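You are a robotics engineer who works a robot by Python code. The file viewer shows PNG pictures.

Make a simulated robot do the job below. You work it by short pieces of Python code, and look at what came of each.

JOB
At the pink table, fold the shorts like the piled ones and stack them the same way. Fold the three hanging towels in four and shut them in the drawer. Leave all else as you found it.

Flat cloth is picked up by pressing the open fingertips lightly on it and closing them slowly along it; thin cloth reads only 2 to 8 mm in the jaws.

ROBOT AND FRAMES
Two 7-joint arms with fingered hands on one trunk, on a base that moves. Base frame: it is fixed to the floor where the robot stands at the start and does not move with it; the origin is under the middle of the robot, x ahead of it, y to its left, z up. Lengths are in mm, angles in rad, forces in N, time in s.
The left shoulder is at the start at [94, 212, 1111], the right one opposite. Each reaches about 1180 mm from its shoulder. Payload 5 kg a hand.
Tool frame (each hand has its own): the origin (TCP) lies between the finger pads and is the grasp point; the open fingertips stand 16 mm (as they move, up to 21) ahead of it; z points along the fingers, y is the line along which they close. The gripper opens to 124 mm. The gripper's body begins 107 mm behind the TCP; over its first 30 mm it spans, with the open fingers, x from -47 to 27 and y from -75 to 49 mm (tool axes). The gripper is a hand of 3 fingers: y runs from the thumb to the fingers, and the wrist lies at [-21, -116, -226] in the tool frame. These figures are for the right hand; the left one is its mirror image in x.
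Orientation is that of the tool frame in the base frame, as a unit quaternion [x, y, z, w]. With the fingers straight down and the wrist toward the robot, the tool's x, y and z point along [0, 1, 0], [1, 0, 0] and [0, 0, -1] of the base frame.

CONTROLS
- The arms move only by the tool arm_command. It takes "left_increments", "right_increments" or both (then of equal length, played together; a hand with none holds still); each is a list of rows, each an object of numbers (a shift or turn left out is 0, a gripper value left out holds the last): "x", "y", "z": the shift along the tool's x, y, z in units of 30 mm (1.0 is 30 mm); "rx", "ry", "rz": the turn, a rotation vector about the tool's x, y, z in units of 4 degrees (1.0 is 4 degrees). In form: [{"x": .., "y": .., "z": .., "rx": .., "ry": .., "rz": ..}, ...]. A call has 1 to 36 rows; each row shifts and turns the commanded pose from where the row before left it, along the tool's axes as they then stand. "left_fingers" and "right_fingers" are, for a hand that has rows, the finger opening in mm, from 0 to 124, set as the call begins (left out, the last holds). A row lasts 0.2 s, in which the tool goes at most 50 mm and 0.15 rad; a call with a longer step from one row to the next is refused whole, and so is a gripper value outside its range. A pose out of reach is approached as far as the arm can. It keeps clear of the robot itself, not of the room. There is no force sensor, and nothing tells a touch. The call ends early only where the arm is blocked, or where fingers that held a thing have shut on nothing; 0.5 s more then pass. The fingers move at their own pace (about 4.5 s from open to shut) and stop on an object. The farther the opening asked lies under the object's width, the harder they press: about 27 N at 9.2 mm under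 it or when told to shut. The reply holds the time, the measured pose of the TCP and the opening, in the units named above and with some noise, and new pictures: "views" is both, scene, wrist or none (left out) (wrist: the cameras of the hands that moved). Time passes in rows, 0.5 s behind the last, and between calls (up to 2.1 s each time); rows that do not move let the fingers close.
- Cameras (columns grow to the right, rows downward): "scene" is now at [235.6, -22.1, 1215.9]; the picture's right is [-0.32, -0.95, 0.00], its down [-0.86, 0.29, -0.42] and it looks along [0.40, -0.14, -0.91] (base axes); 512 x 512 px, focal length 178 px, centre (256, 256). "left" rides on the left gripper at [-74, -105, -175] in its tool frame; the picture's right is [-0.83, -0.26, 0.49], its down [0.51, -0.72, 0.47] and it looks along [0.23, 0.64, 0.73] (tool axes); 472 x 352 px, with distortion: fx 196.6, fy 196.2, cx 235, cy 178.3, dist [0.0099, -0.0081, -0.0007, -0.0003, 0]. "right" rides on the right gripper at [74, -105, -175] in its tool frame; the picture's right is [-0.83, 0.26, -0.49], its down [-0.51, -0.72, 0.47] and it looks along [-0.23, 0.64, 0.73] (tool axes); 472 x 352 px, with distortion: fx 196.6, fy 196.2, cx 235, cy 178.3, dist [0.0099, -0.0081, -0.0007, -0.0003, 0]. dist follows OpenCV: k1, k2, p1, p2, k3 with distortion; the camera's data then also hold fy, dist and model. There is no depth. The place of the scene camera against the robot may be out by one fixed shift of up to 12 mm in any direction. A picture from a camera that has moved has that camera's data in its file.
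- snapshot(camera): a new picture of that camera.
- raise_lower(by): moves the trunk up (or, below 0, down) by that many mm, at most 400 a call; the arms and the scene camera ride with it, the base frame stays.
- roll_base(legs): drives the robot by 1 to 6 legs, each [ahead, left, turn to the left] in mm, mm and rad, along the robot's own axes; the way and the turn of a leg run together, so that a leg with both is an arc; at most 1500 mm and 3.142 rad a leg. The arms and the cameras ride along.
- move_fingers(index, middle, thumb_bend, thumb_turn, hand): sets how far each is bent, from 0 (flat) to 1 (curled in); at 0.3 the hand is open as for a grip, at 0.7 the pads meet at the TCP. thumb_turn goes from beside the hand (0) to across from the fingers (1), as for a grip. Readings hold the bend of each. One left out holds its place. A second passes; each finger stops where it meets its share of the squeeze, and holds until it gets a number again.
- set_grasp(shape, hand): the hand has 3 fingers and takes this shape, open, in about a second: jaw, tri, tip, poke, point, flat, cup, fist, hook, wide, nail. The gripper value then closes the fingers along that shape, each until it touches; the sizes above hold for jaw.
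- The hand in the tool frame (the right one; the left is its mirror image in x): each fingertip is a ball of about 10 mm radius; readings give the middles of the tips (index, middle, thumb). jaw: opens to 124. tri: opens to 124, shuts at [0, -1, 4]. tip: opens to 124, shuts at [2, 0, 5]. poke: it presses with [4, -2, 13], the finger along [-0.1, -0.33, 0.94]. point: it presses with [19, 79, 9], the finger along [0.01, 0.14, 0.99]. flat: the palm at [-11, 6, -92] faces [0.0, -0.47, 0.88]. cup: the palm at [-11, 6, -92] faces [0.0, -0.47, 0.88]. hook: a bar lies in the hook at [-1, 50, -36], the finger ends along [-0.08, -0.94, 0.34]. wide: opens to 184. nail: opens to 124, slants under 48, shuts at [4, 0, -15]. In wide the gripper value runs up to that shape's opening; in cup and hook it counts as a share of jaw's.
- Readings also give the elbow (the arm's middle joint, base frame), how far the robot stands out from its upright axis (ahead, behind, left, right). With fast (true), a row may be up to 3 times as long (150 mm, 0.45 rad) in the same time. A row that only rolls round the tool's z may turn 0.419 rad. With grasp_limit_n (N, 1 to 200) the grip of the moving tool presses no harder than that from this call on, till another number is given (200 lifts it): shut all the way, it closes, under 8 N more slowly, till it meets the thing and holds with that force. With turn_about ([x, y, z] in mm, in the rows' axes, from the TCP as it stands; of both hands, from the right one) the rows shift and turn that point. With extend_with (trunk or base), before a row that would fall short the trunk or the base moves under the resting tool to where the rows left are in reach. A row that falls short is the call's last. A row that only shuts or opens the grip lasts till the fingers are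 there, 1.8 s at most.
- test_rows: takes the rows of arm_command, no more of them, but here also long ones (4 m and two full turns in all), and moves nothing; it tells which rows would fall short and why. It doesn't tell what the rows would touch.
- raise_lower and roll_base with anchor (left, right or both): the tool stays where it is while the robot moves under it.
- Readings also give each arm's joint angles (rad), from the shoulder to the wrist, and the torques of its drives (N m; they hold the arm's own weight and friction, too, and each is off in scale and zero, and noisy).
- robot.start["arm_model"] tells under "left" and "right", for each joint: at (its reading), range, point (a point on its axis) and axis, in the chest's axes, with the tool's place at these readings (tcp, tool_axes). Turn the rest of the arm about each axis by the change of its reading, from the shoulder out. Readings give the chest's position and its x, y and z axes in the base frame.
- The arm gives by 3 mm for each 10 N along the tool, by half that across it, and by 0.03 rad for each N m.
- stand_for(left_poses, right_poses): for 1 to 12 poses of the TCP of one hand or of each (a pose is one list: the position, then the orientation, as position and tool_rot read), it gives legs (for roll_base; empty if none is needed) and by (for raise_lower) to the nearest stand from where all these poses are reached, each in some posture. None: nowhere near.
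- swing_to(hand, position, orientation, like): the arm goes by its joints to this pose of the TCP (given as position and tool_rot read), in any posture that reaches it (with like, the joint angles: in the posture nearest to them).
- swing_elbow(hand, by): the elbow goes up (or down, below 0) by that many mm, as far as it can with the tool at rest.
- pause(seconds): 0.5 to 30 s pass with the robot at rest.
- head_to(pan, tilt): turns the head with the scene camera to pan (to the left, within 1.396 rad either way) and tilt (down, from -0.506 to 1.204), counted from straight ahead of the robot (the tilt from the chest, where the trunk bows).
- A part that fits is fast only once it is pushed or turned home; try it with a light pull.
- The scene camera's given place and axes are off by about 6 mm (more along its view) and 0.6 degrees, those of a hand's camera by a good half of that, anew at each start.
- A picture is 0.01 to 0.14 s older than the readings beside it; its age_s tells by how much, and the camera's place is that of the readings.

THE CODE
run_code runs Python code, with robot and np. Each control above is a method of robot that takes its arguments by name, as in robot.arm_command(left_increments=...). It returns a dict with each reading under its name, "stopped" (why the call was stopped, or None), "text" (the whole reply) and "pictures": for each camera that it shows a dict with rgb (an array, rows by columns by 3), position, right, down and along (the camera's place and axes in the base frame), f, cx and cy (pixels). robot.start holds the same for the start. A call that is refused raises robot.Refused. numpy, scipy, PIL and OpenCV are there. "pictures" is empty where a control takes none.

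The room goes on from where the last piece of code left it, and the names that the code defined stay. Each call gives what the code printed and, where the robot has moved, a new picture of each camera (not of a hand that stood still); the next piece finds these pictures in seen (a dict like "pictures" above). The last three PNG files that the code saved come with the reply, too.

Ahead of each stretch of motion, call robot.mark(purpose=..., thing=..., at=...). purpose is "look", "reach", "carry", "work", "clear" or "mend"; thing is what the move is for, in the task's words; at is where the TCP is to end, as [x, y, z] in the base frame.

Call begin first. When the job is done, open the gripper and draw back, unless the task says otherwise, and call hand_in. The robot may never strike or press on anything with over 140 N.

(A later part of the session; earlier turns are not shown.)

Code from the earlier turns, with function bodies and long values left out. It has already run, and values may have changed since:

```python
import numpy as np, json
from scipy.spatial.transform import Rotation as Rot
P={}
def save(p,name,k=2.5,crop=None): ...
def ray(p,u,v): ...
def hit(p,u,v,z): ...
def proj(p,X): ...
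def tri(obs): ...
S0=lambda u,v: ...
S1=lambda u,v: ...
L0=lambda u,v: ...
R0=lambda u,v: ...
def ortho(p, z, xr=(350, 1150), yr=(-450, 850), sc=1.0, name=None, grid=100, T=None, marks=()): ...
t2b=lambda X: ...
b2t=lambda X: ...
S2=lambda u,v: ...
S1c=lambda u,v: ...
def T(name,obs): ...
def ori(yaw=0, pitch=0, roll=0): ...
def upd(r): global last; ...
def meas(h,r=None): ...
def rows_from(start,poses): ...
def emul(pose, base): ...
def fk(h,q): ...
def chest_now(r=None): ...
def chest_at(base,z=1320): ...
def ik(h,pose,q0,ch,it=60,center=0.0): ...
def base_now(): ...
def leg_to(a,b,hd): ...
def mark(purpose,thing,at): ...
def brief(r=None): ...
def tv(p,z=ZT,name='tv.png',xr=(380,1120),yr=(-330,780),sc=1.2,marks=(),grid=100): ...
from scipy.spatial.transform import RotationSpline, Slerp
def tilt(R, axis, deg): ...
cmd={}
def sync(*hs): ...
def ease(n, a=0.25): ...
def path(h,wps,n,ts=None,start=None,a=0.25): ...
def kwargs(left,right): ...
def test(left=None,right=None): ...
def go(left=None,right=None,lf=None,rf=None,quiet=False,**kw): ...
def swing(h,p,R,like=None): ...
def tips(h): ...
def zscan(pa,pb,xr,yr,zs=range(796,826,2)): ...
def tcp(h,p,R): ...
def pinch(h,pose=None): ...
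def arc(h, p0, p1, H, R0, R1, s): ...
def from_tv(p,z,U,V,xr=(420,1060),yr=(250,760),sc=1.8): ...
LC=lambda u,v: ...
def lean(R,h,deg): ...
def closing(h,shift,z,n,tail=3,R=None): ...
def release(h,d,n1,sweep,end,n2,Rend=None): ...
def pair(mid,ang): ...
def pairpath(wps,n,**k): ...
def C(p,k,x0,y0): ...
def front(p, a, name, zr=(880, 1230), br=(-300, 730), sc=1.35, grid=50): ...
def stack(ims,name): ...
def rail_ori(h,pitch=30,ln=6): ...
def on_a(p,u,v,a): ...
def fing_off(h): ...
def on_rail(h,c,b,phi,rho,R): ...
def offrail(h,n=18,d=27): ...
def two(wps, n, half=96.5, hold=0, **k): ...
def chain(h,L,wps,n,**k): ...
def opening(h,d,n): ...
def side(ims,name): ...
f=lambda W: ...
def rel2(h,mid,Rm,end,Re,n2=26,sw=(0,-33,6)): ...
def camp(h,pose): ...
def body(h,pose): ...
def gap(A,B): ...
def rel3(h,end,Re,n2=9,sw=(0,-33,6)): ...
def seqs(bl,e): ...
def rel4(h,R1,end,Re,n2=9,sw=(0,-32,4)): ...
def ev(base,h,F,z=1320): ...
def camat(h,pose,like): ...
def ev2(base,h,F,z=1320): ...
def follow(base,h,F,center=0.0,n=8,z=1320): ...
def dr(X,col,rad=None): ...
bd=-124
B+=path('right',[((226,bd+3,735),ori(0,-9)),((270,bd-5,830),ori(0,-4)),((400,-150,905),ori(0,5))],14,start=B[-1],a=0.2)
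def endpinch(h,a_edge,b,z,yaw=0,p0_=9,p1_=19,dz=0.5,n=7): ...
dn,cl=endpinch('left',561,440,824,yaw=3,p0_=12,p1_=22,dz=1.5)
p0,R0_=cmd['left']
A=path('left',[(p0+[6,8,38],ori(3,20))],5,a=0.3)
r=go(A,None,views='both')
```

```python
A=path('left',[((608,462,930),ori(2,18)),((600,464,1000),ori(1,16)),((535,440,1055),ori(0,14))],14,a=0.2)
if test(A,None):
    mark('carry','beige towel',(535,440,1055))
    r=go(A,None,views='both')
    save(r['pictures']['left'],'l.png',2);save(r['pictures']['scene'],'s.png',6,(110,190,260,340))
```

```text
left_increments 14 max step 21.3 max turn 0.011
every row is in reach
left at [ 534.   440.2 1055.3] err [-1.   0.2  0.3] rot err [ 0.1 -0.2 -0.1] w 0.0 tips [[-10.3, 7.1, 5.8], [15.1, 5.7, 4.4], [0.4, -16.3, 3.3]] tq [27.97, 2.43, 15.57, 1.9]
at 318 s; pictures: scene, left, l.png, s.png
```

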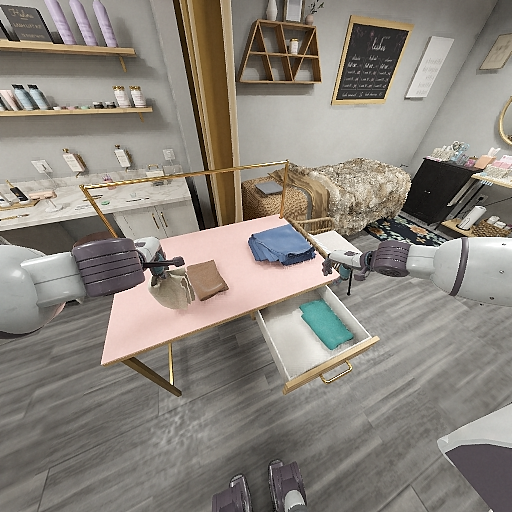

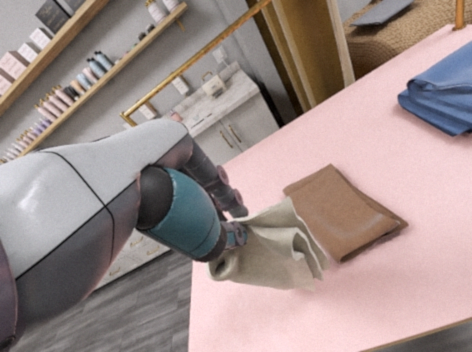

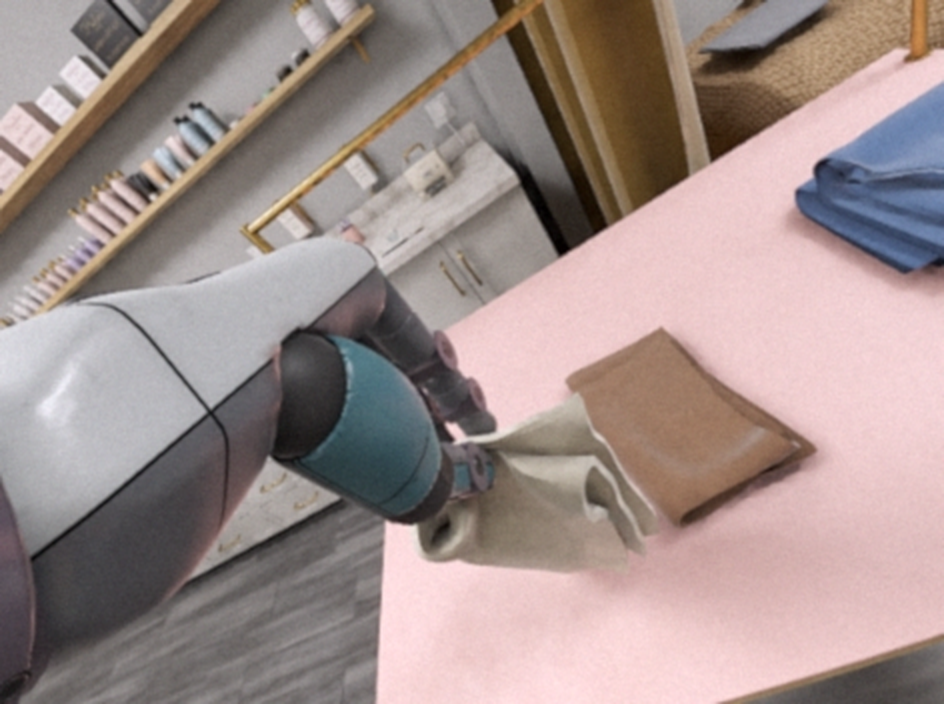

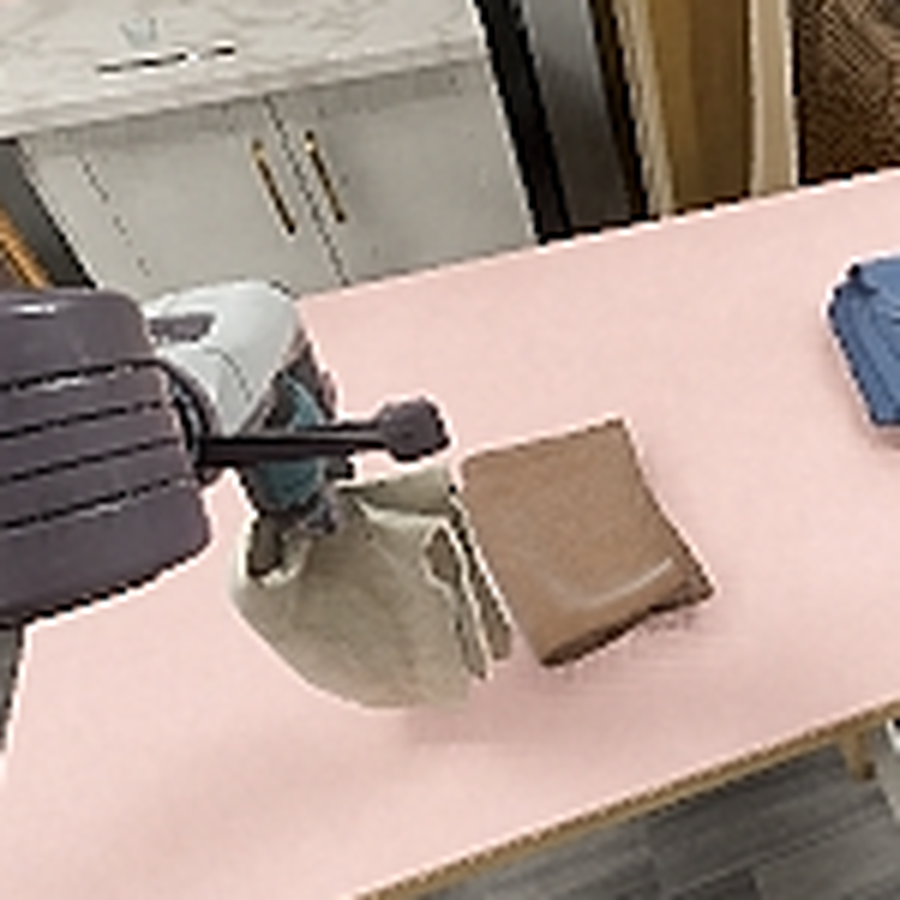

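```python
save(P['r30'],'a.png',7,(155,45,300,175));save(P['r26'],'b.png',8,(240,235,350,350));save(P['s19'],'c.png',9,(108,210,220,305))
```

```text
at 318 s; pictures: a.png, b.png, c.png
```

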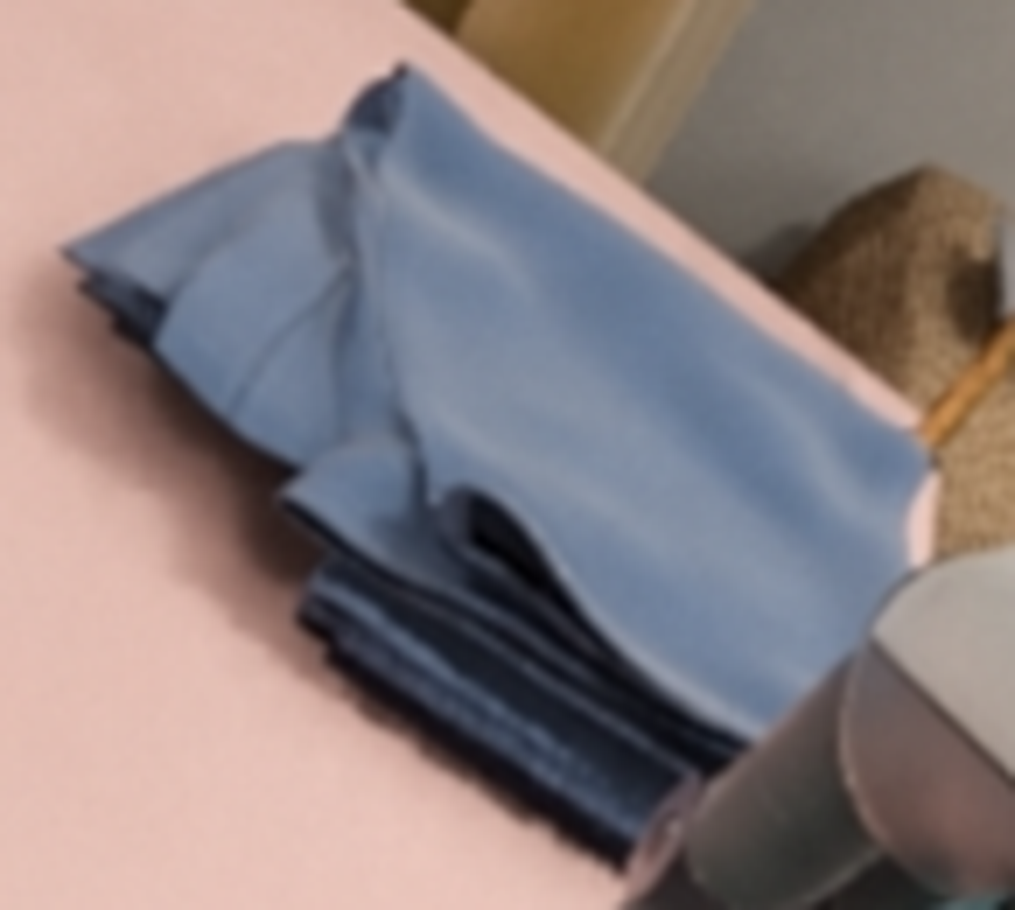

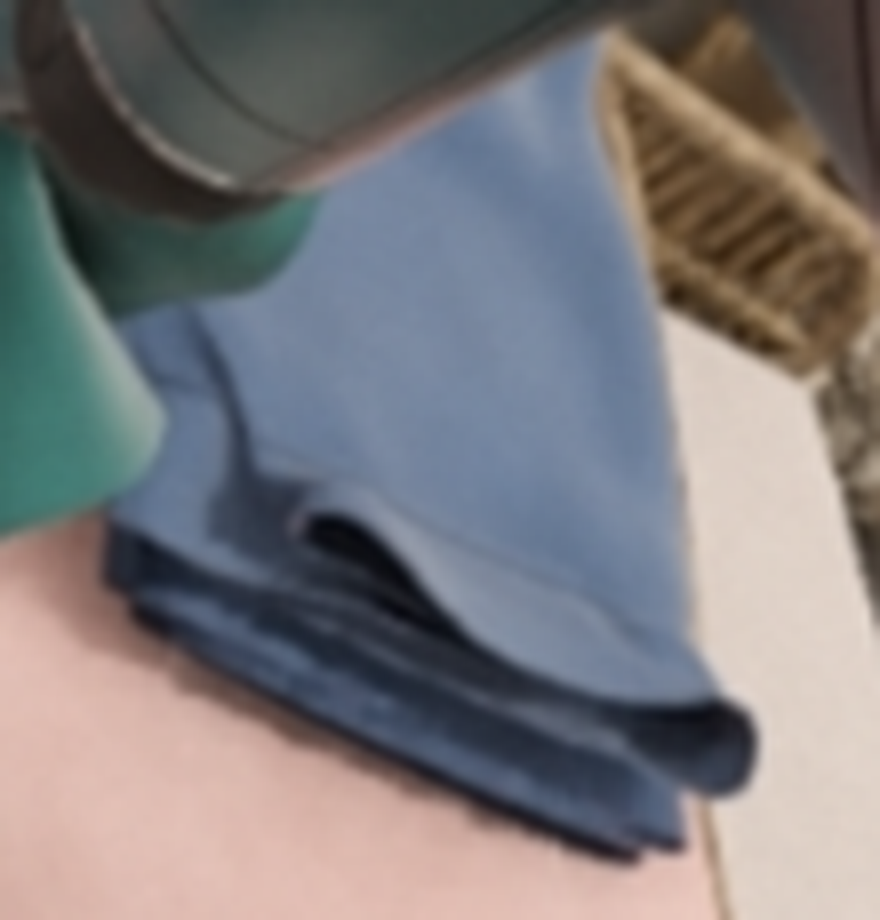

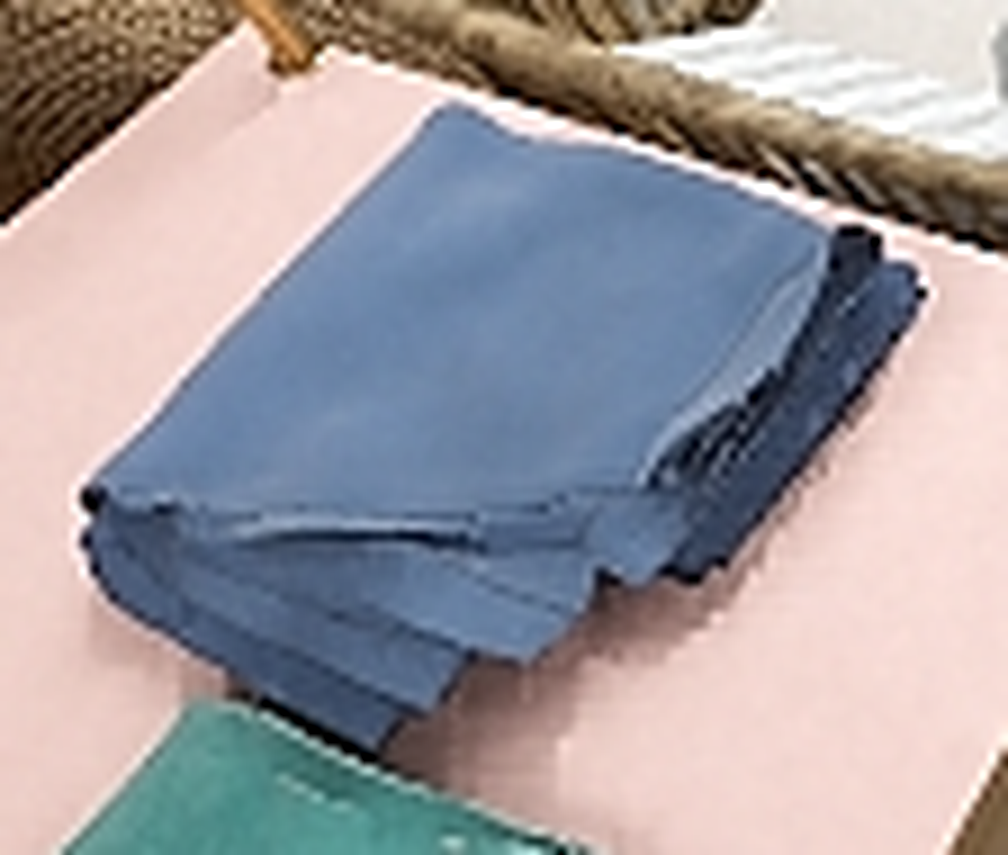

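```python
ca=C(P['r30'],7,155,45);cb=C(P['r26'],8,240,235);cc=C(P['s19'],9,108,210)
T('arch top',[ca(478,490),cb(345,512)])
T('top corner',[ca(445,520),cb(297,528)])
T('lower corner',[ca(280,493),cb(108,517)])
T('pile corner bottom',[ca(297,612),cb(104,585)])
T('seam end',[ca(430,500),cb(255,470)])
T('right loop top',[cb(725,700),cc(860,228)])
T('right loop bottom',[cb(725,795),cc(880,262)])
T('pile right corner',[cb(685,848),cc(925,292)])
T('far left top',[ca(405,65),cc(85,492)])
T('far right top',[ca(930,450),cc(455,103)])
T('hem corner',[ca(65,250),cc(440,708)])
T('hem corner2',[ca(158,347),cc(522,660)])
```

```text
arch top [ 608.  -139.5  870. ] table: [618.4 -81.7 870. ] [1.6, 1.6]
top corner [ 607.3 -135.9  856.6] table: [617.4 -78.1 856.6] [2.2, 2.2]
lower corner [606.  -93.3 835.9] table: [612.1 -35.9 835.9] [3.6, 3.6]
pile corner bottom [ 601.9 -112.8  806.4] table: [609.8 -55.7 806.4] [3.1, 3.1]
seam end [ 621.8 -130.5  849.6] table: [631.3 -71.4 849.6] [3.0, 3.0]
right loop top [ 606.  -304.3  845.9] table: [ 631.9 -245.9  845.9] [3.3, 3.3]
right loop bottom [ 577.2 -275.2  860.1] table: [ 600.5 -219.7  860.1] [4.1, 4.1]
pile right corner [ 569.1 -288.   830.2] table: [ 593.7 -233.2  830.2] [0.1, 0.1]
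far left top [857.6 -61.2 861.3] table: [859.6  19.8 861.3] [0.2, 0.2]
far right top [ 840.  -315.9  864.6] table: [ 866.  -235.4  864.6] [1.2, 1.2]
hem corner [660.3 -16.6 839.2] table: [658.9  45.6 839.2] [4.4, 4.4]
hem corner2 [645.  -48.8 835.4] table: [646.7  12.1 835.4] [1.7, 1.7]
at 318 s; pictures: none, as the robot has not moved
```

```python
bd=58
A=path('left',[((515,300,1062),ori(0,14)),((530,130,1050),ori(0,14)),((535,bd+6,1020),ori(0,16)),((470,bd,955),ori(0,20)),((400,bd,900),ori(0,20)),((345,bd,845),ori(0,14))],32,a=0.15)
print(gap(A,[cmd['right']]*len(A)).round())
test(A,None)
print(follow(base_now(),'left',A[3::4]))
```

```text
[470. 461. 449. 432. 412. 390. 369. 348. 328. 308. 288. 270. 251. 234. 218. 202. 182. 162. 149. 128. 101.  78.  65.  61.  65.  76.  92. 105. 115. 122. 126.
 128.]
left_increments 32 max step 28.2 max turn 0.028
every row is in reach
0/0.14j3[350, 861, 1262] 0/0.21j3[408, 766, 1252] 0/0.21j5[441, 667, 1245] 0/0.21j5[452, 575, 1237] 0/0.22j5[444, 513, 1211] 0/0.11j5[427, 485, 1165] 0/0.04j5[405, 463, 1118] 0/0.06j5[393, 463, 1094]
at 319 s; pictures: scene
```

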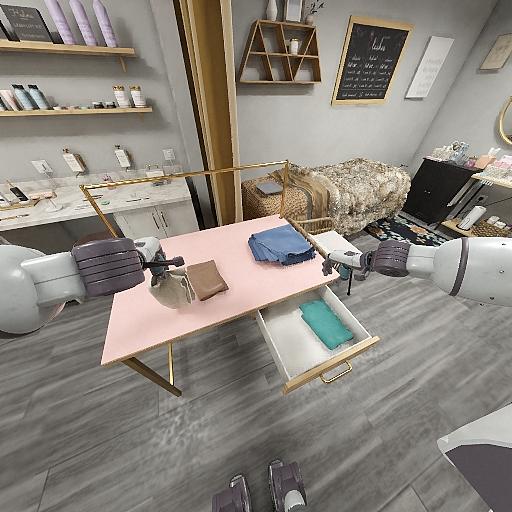

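```python
B=path('right',[((400,-188,905),ori(0,5))],8)+[(np.array([400,-188,905.]),ori(0,5))]*24
if test(A,B):
    mark('carry','beige towel',(345,bd,845))
    r=go(A,B,views='both')
    save(r['pictures']['left'],'l.png',2);save(r['pictures']['right'],'r.png',2);save(r['pictures']['scene'],'s.png',6,(220,250,370,400))
```

```text
left_increments 32 max step 28.2 max turn 0.028
right_increments 32 max step 6.2 max turn 0.0
every row is in reach
left at [344.2  58.1 844.9] err [-0.8  0.1 -0.1] rot err [ 0.2 -0.3  0.2] w 0.0 tips [[-10.3, 7.1, 5.8], [15.1, 5.7, 4.4], [0.4, -16.3, 3.3]] tq [29.83, -6.82, 14.89, 5.84]
right at [ 399.8 -187.8  905. ] err [-0.2  0.2  0. ] rot err [-0.2  0.  -0. ] w 26.2 tips [[8.1, 20.8, 5.1], [-16.4, 22.7, 4.8], [0.0, -24.6, 3.1]] tq [16.36, 25.07, 14.78, 2.01]
at 326 s; pictures: scene, right, left, l.png, r.png, s.png
```

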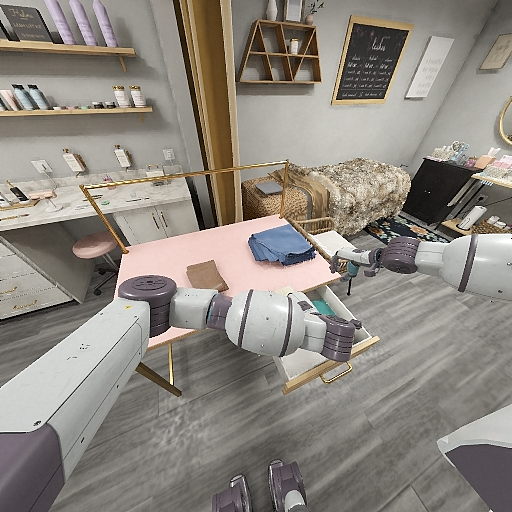

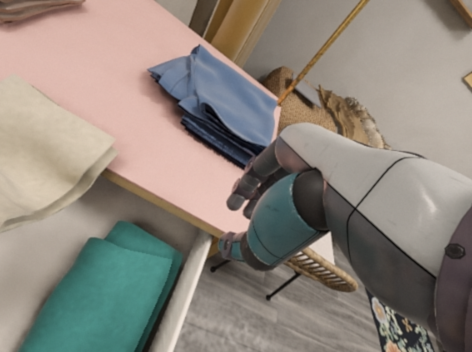

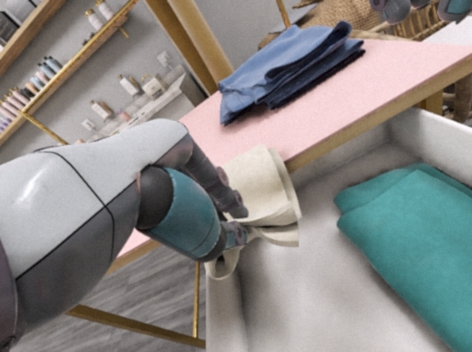

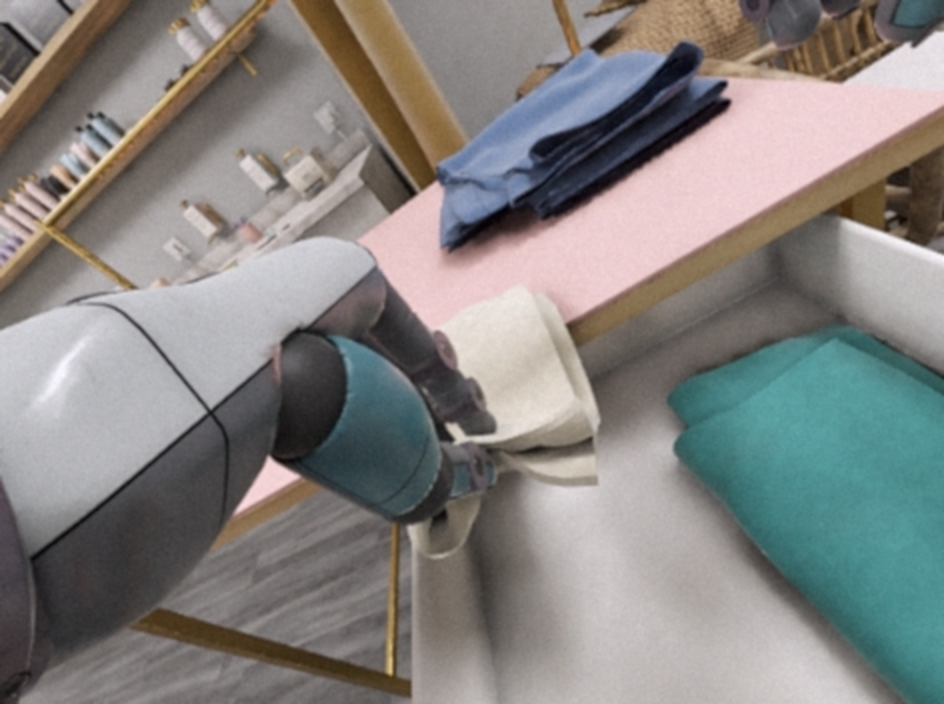

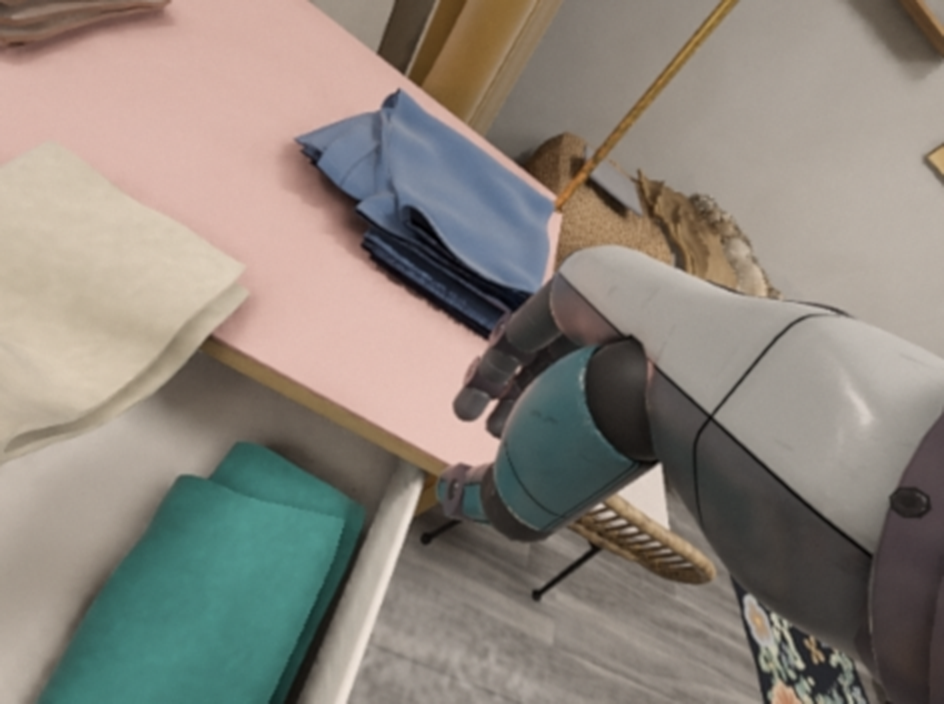

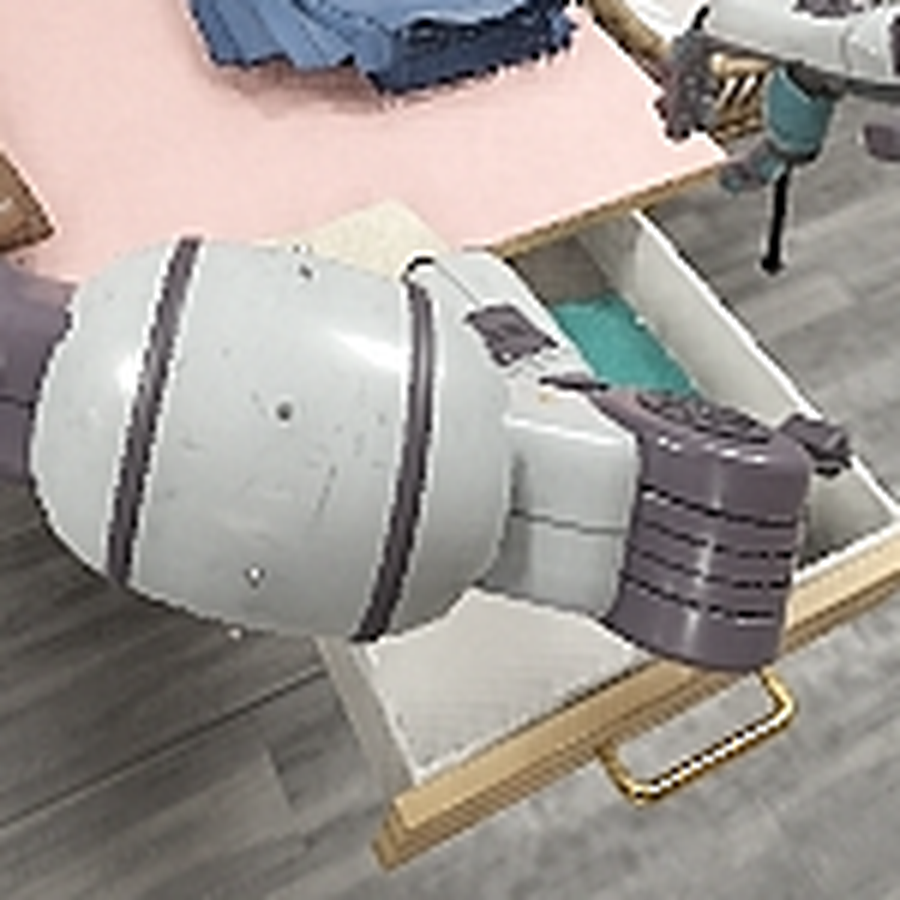

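```python
cr=C(seen['right'],2,0,0)
cs_=[b2t(hit(*cr(*uv),815)) for uv in [(52,142),(245,267),(248,292)]];print(np.round(cs_))
mid=(cs_[0][1]+cs_[2][1])/2;print(mid)
bd2=float(np.clip(bd+(52-mid),45,66))
A=path('left',[((290,bd2,785),ori(0,4)),((240,bd2,708),ori(0,-9))],16,a=0.25)
if test(A,None):
    mark('carry','beige towel',(240,bd2,708))
    r=go(A,None,views='both')
    save(r['pictures']['left'],'l.png',2)
    r2=robot.snapshot(camera='right');save(r2['pictures']['right'],'r.png',2)
    tv(r2['pictures']['right'],690,'t3.png',(150,540),(-250,170),2.0,grid=25)
```

```text
[[511. 140. 815.]
 [502.  -6. 815.]
 [482. -21. 815.]]
59.456823569201454
left_increments 16 max step 14.2 max turn 0.035
every row is in reach
left at [239.7  50.6 708.4] err [-0.3  0.   0.4] rot err [-0.2  0.   0. ] w 0.0 tips [[-11.0, 4.9, 4.3], [14.9, 3.5, 5.4], [0.4, -16.3, 3.3]] tq [24.0, -9.75, 13.0, 8.64]
at 331 s; pictures: scene, left, l.png, r.png, t3.png
```

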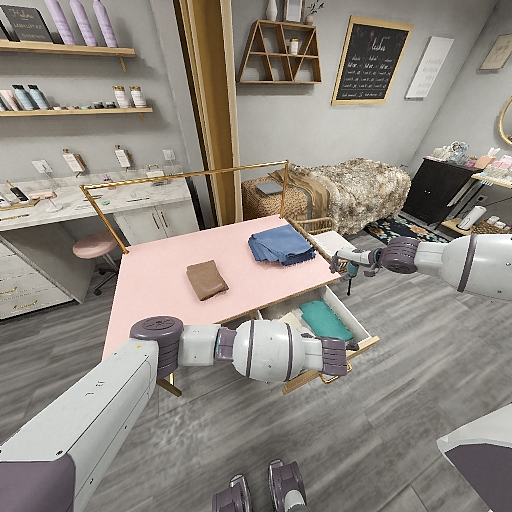

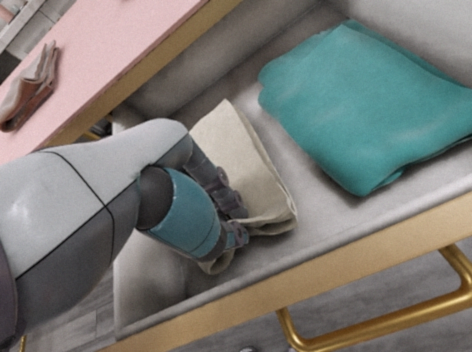

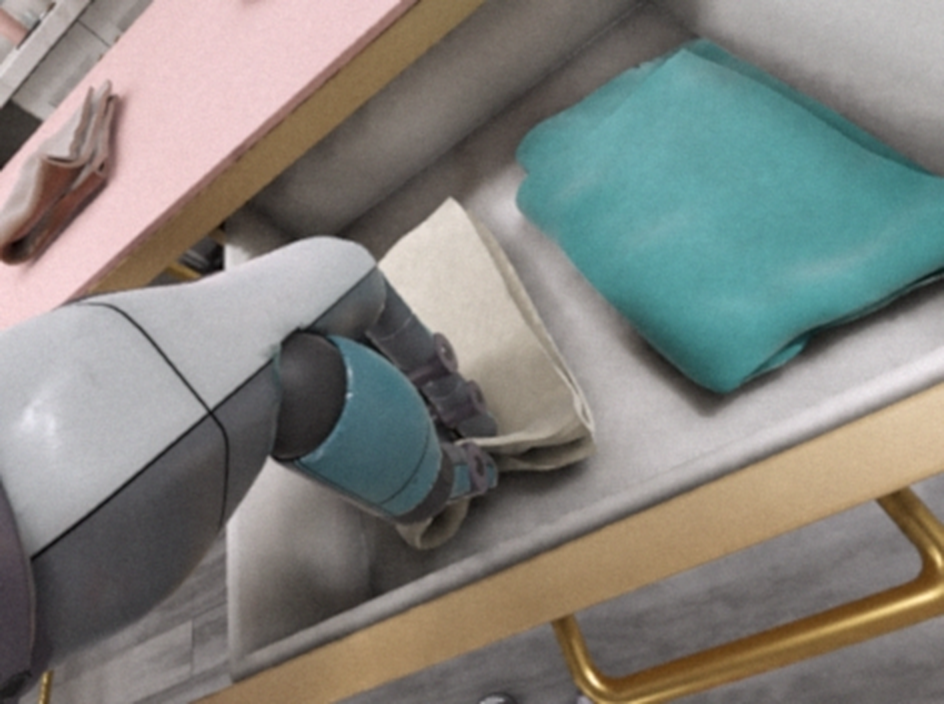

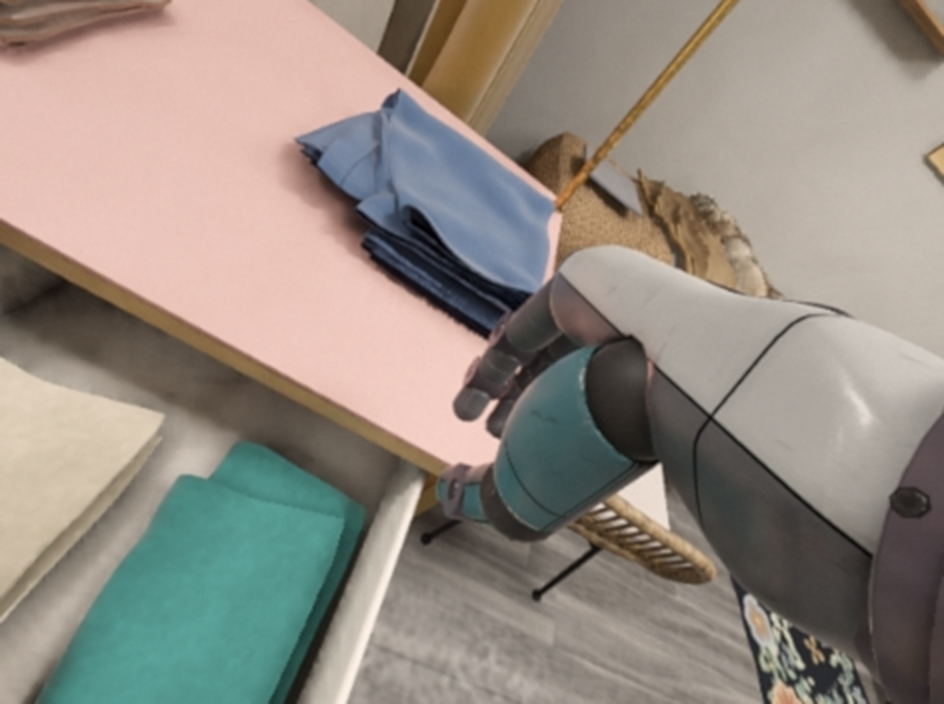

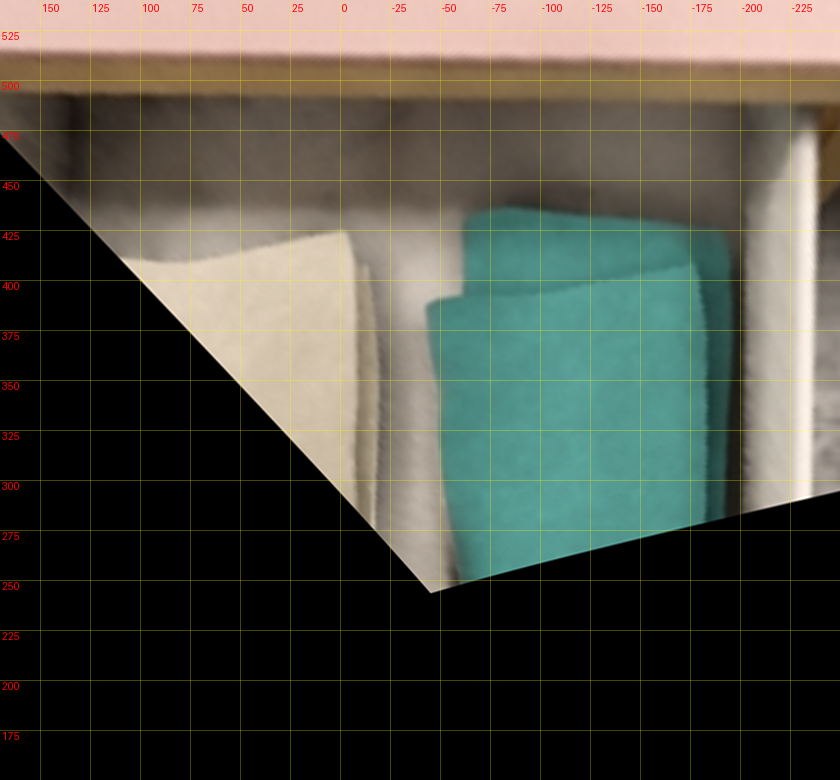

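```python
p0,R0_=cmd['left']
A=[(p0+np.array([-11,0,4.])*i/6,R0_) for i in range(1,7)]
A+=path('left',[((228,p0[1],742),ori(0,-9)),((270,90,835),ori(0,-6)),((370,330,905),ori(-5,0)),((450,610,915),ori(-10,5))],27,start=A[-1],a=0.15,ts=[0,0.1,0.28,0.62,1])
B=[cmd['right']]*15+path('right',[((500,60,905),ori(3,7)),((578,308,872),ori(6,9))],18,a=0.25)
print(gap(A,B).round())
if test(A,B):
    mark('reach','brown towel',(578,308,872))
    r=go(A,B,lf=28,rf=41,views='both')
    P['r31']=r['pictures']['right'];P['s31']=r['pictures']['scene'];P['l31']=r['pictures']['left']
    save(r['pictures']['scene'],'s.png',6,(220,250,390,400))
    tv(P['r31'],812,'t3.png',(480,850),(140,540),2.2,grid=25)
    tv(P['l31'],812,'t2.png',(480,850),(140,540),2.2,grid=25)
```

```text
[228. 228. 229. 229. 230. 230. 229. 226. 220. 212. 199. 185. 174. 169. 173. 181. 191. 201. 210. 214. 218. 220. 220. 220. 220. 220. 221. 221. 223. 227. 229.
 230. 231.]
left_increments 33 max step 38.9 max turn 0.02
right_increments 33 max step 38.4 max turn 0.009
every row is in reach
left at [449.3 610.  915.7] err [-0.7 -0.   0.7] rot err [-0.1  0.2 -0.1] w 25.8 tips [[-8.8, 23.9, 5.4], [16.2, 24.2, 4.9], [-0.1, -25.0, 3.5]] tq [13.08, 8.13, 12.87, 4.89]
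right at [578.  307.6 872. ] err [ 0.  -0.4  0. ] rot err [-0.  -0.1 -0.1] w 39.1 tips [[8.1, 31.1, 5.0], [-16.2, 29.7, 4.9], [-0.3, -31.7, 3.4]] tq [34.4, 0.07, 13.56, 7.88]
at 338 s; pictures: scene, right, left, s.png, t3.png, t2.png
```

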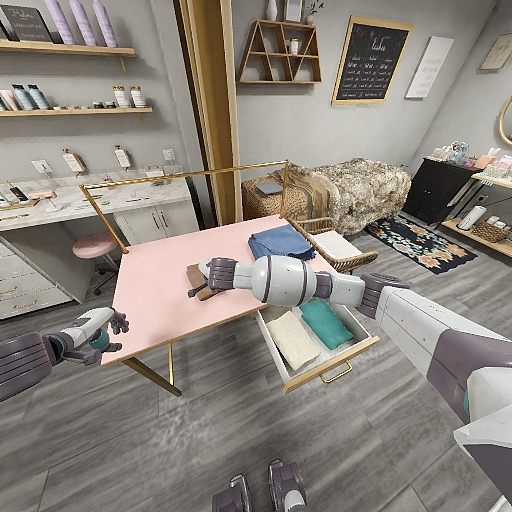

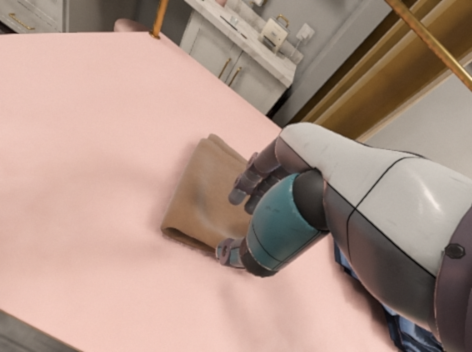

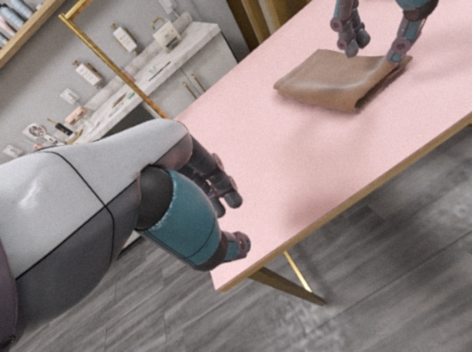

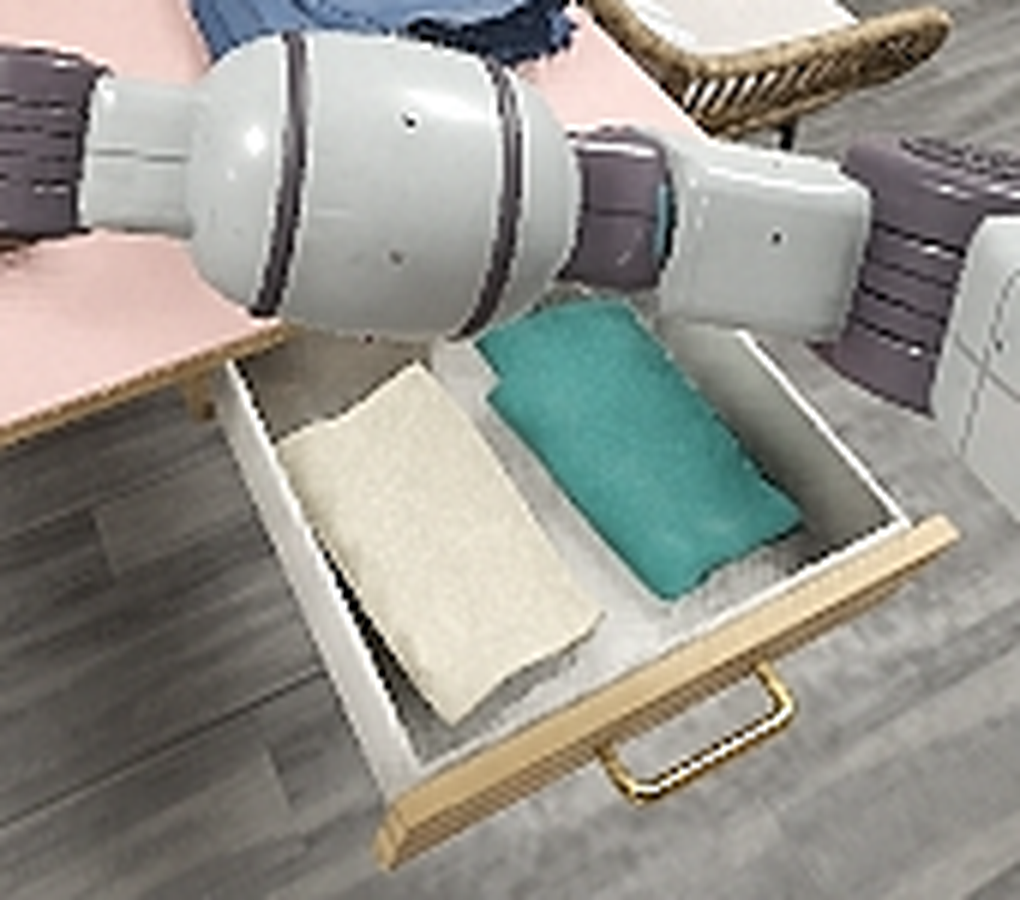

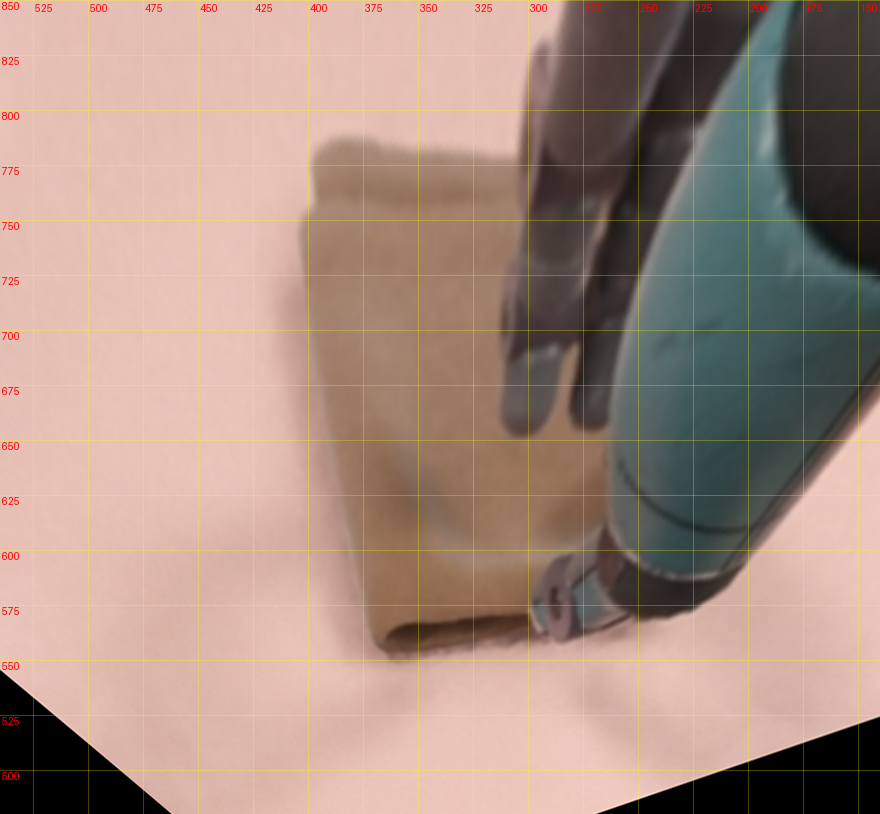

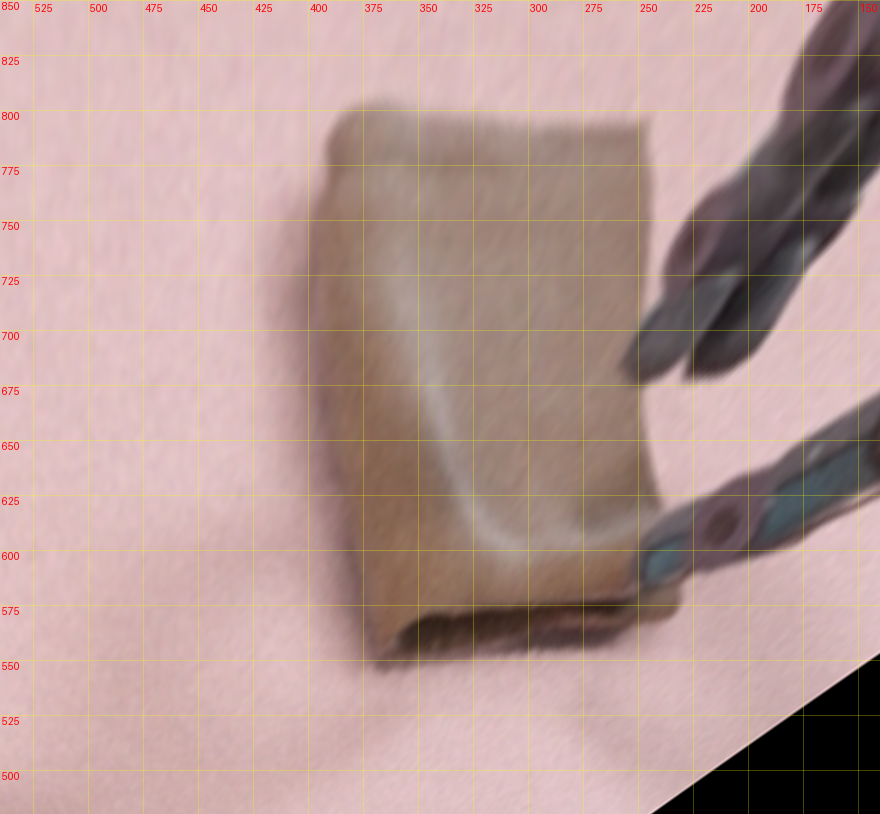

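```python
dn,cl=endpinch('right',559,307,819.5,yaw=6)
mark('reach','brown towel',cl[-1][0])
go(None,dn)
r=go(None,cl,rf=0,views='both')
save(r['pictures']['right'],'r0.png',6,(160,160,320,300))
p0=cmd['right'][0]
B=path('right',[(p0+[8,1,40],ori(6,19))],5,a=0.3)
mark('carry','brown towel',B[-1][0])
r=go(None,B,views='both')
save(r['pictures']['right'],'r.png',5,(140,150,320,310))
r2=robot.snapshot(camera='left');save(r2['pictures']['left'],'l.png',5,(260,0,440,140))
```

```text
right at [576.2 309.  820.6] err [0.3 0.2 1.1] rot err [ 0.1 -0.2 -0.2] w 39.4 tips [[8.1, 31.1, 5.0], [-15.5, 30.4, 3.4], [-0.3, -31.7, 3.4]] tq [30.8, 0.82, 12.31, 8.07]
right at [592.8 312.4 820.8] err [-1.   1.7  1.8] rot err [ 0.1  0.  -0. ] w 1.4 tips [[5.9, 10.6, 4.2], [-14.7, 10.9, 5.4], [-0.8, -12.8, 3.7]] tq [29.63, 2.08, 11.54, 7.41]
right at [602.  311.9 859.1] err [0.2 0.3 0.1] rot err [ 0.2  0.2 -0.2] w 1.0 tips [[5.9, 10.6, 4.2], [-15.2, 10.7, 4.2], [-0.8, -12.8, 3.7]] tq [33.12, 0.27, 13.71, 9.44]
at 343 s; pictures: scene, right, r0.png, r.png, l.png
```

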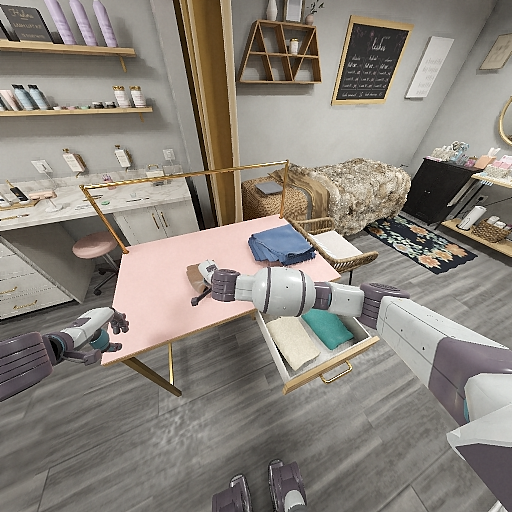

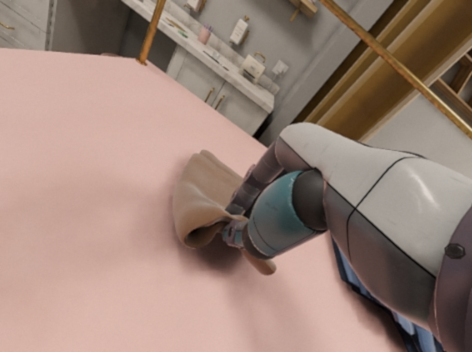

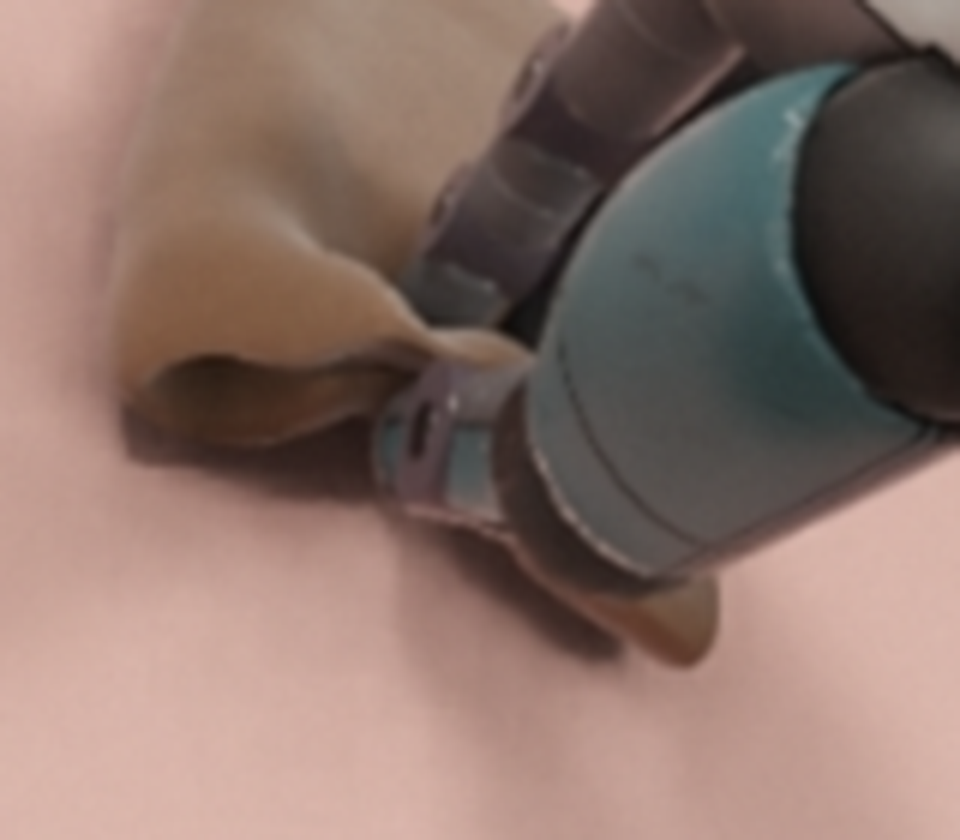

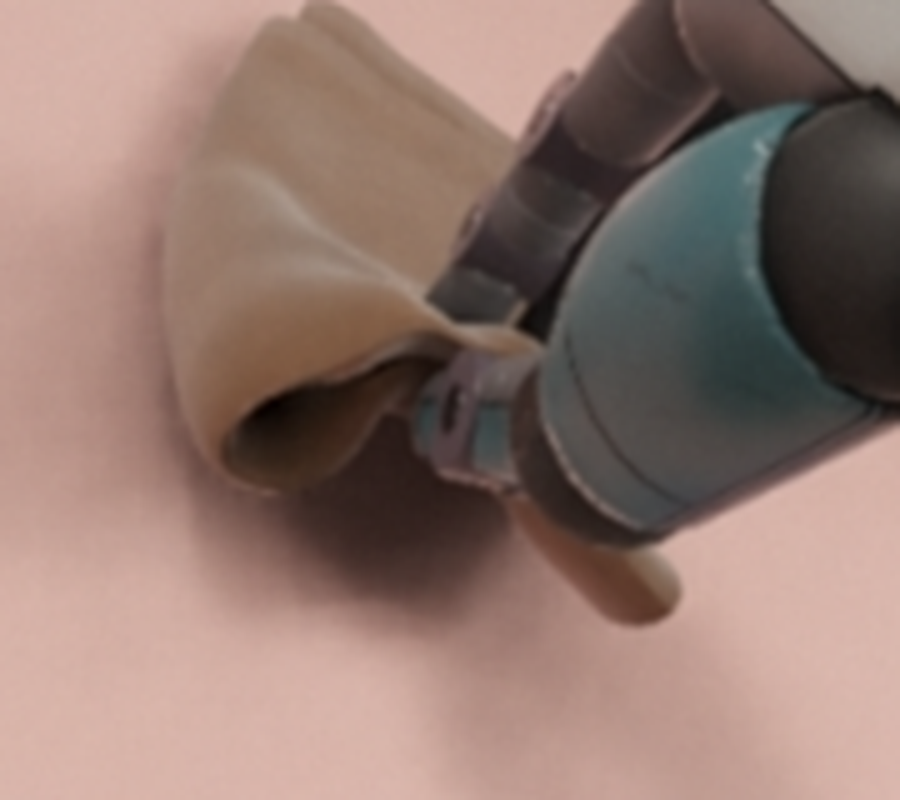

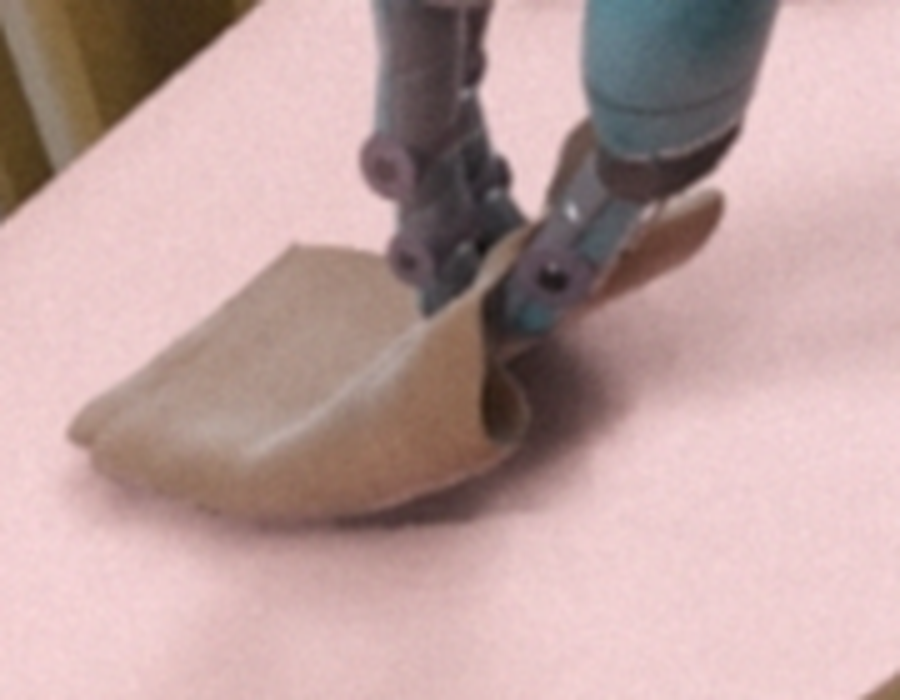

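```python
bd=-122
B=path('right',[((620,308,930),ori(6,18)),((612,280,1005),ori(4,16)),((550,150,1048),ori(0,14))],14,a=0.15)
B=path('right',[((620,308,930),ori(6,18)),((612,280,1005),ori(4,16)),((552,150,1048),ori(1,14)),((533,-10,1046),ori(0,14)),((538,bd+6,1022),ori(0,16))],26,a=0.15)
if test(None,B):
    mark('carry','brown towel',(345,bd,845))
    r=go(None,B,views='both')
    save(r['pictures']['right'],'r.png',2);save(r['pictures']['scene'],'s.png',6,(230,190,380,340))
    r2=robot.snapshot(camera='left');save(r2['pictures']['left'],'l.png',2)
```

```text
right_increments 26 max step 29.1 max turn 0.019
every row is in reach
right at [ 538.4 -116.7 1021.6] err [ 0.4 -0.7 -0.4] rot err [0.1 0.1 0. ] w 0.7 tips [[5.9, 10.6, 4.2], [-15.2, 10.7, 4.2], [-0.8, -12.8, 3.7]] tq [23.46, 18.92, 17.2, 2.66]
at 349 s; pictures: scene, right, r.png, s.png, l.png
```

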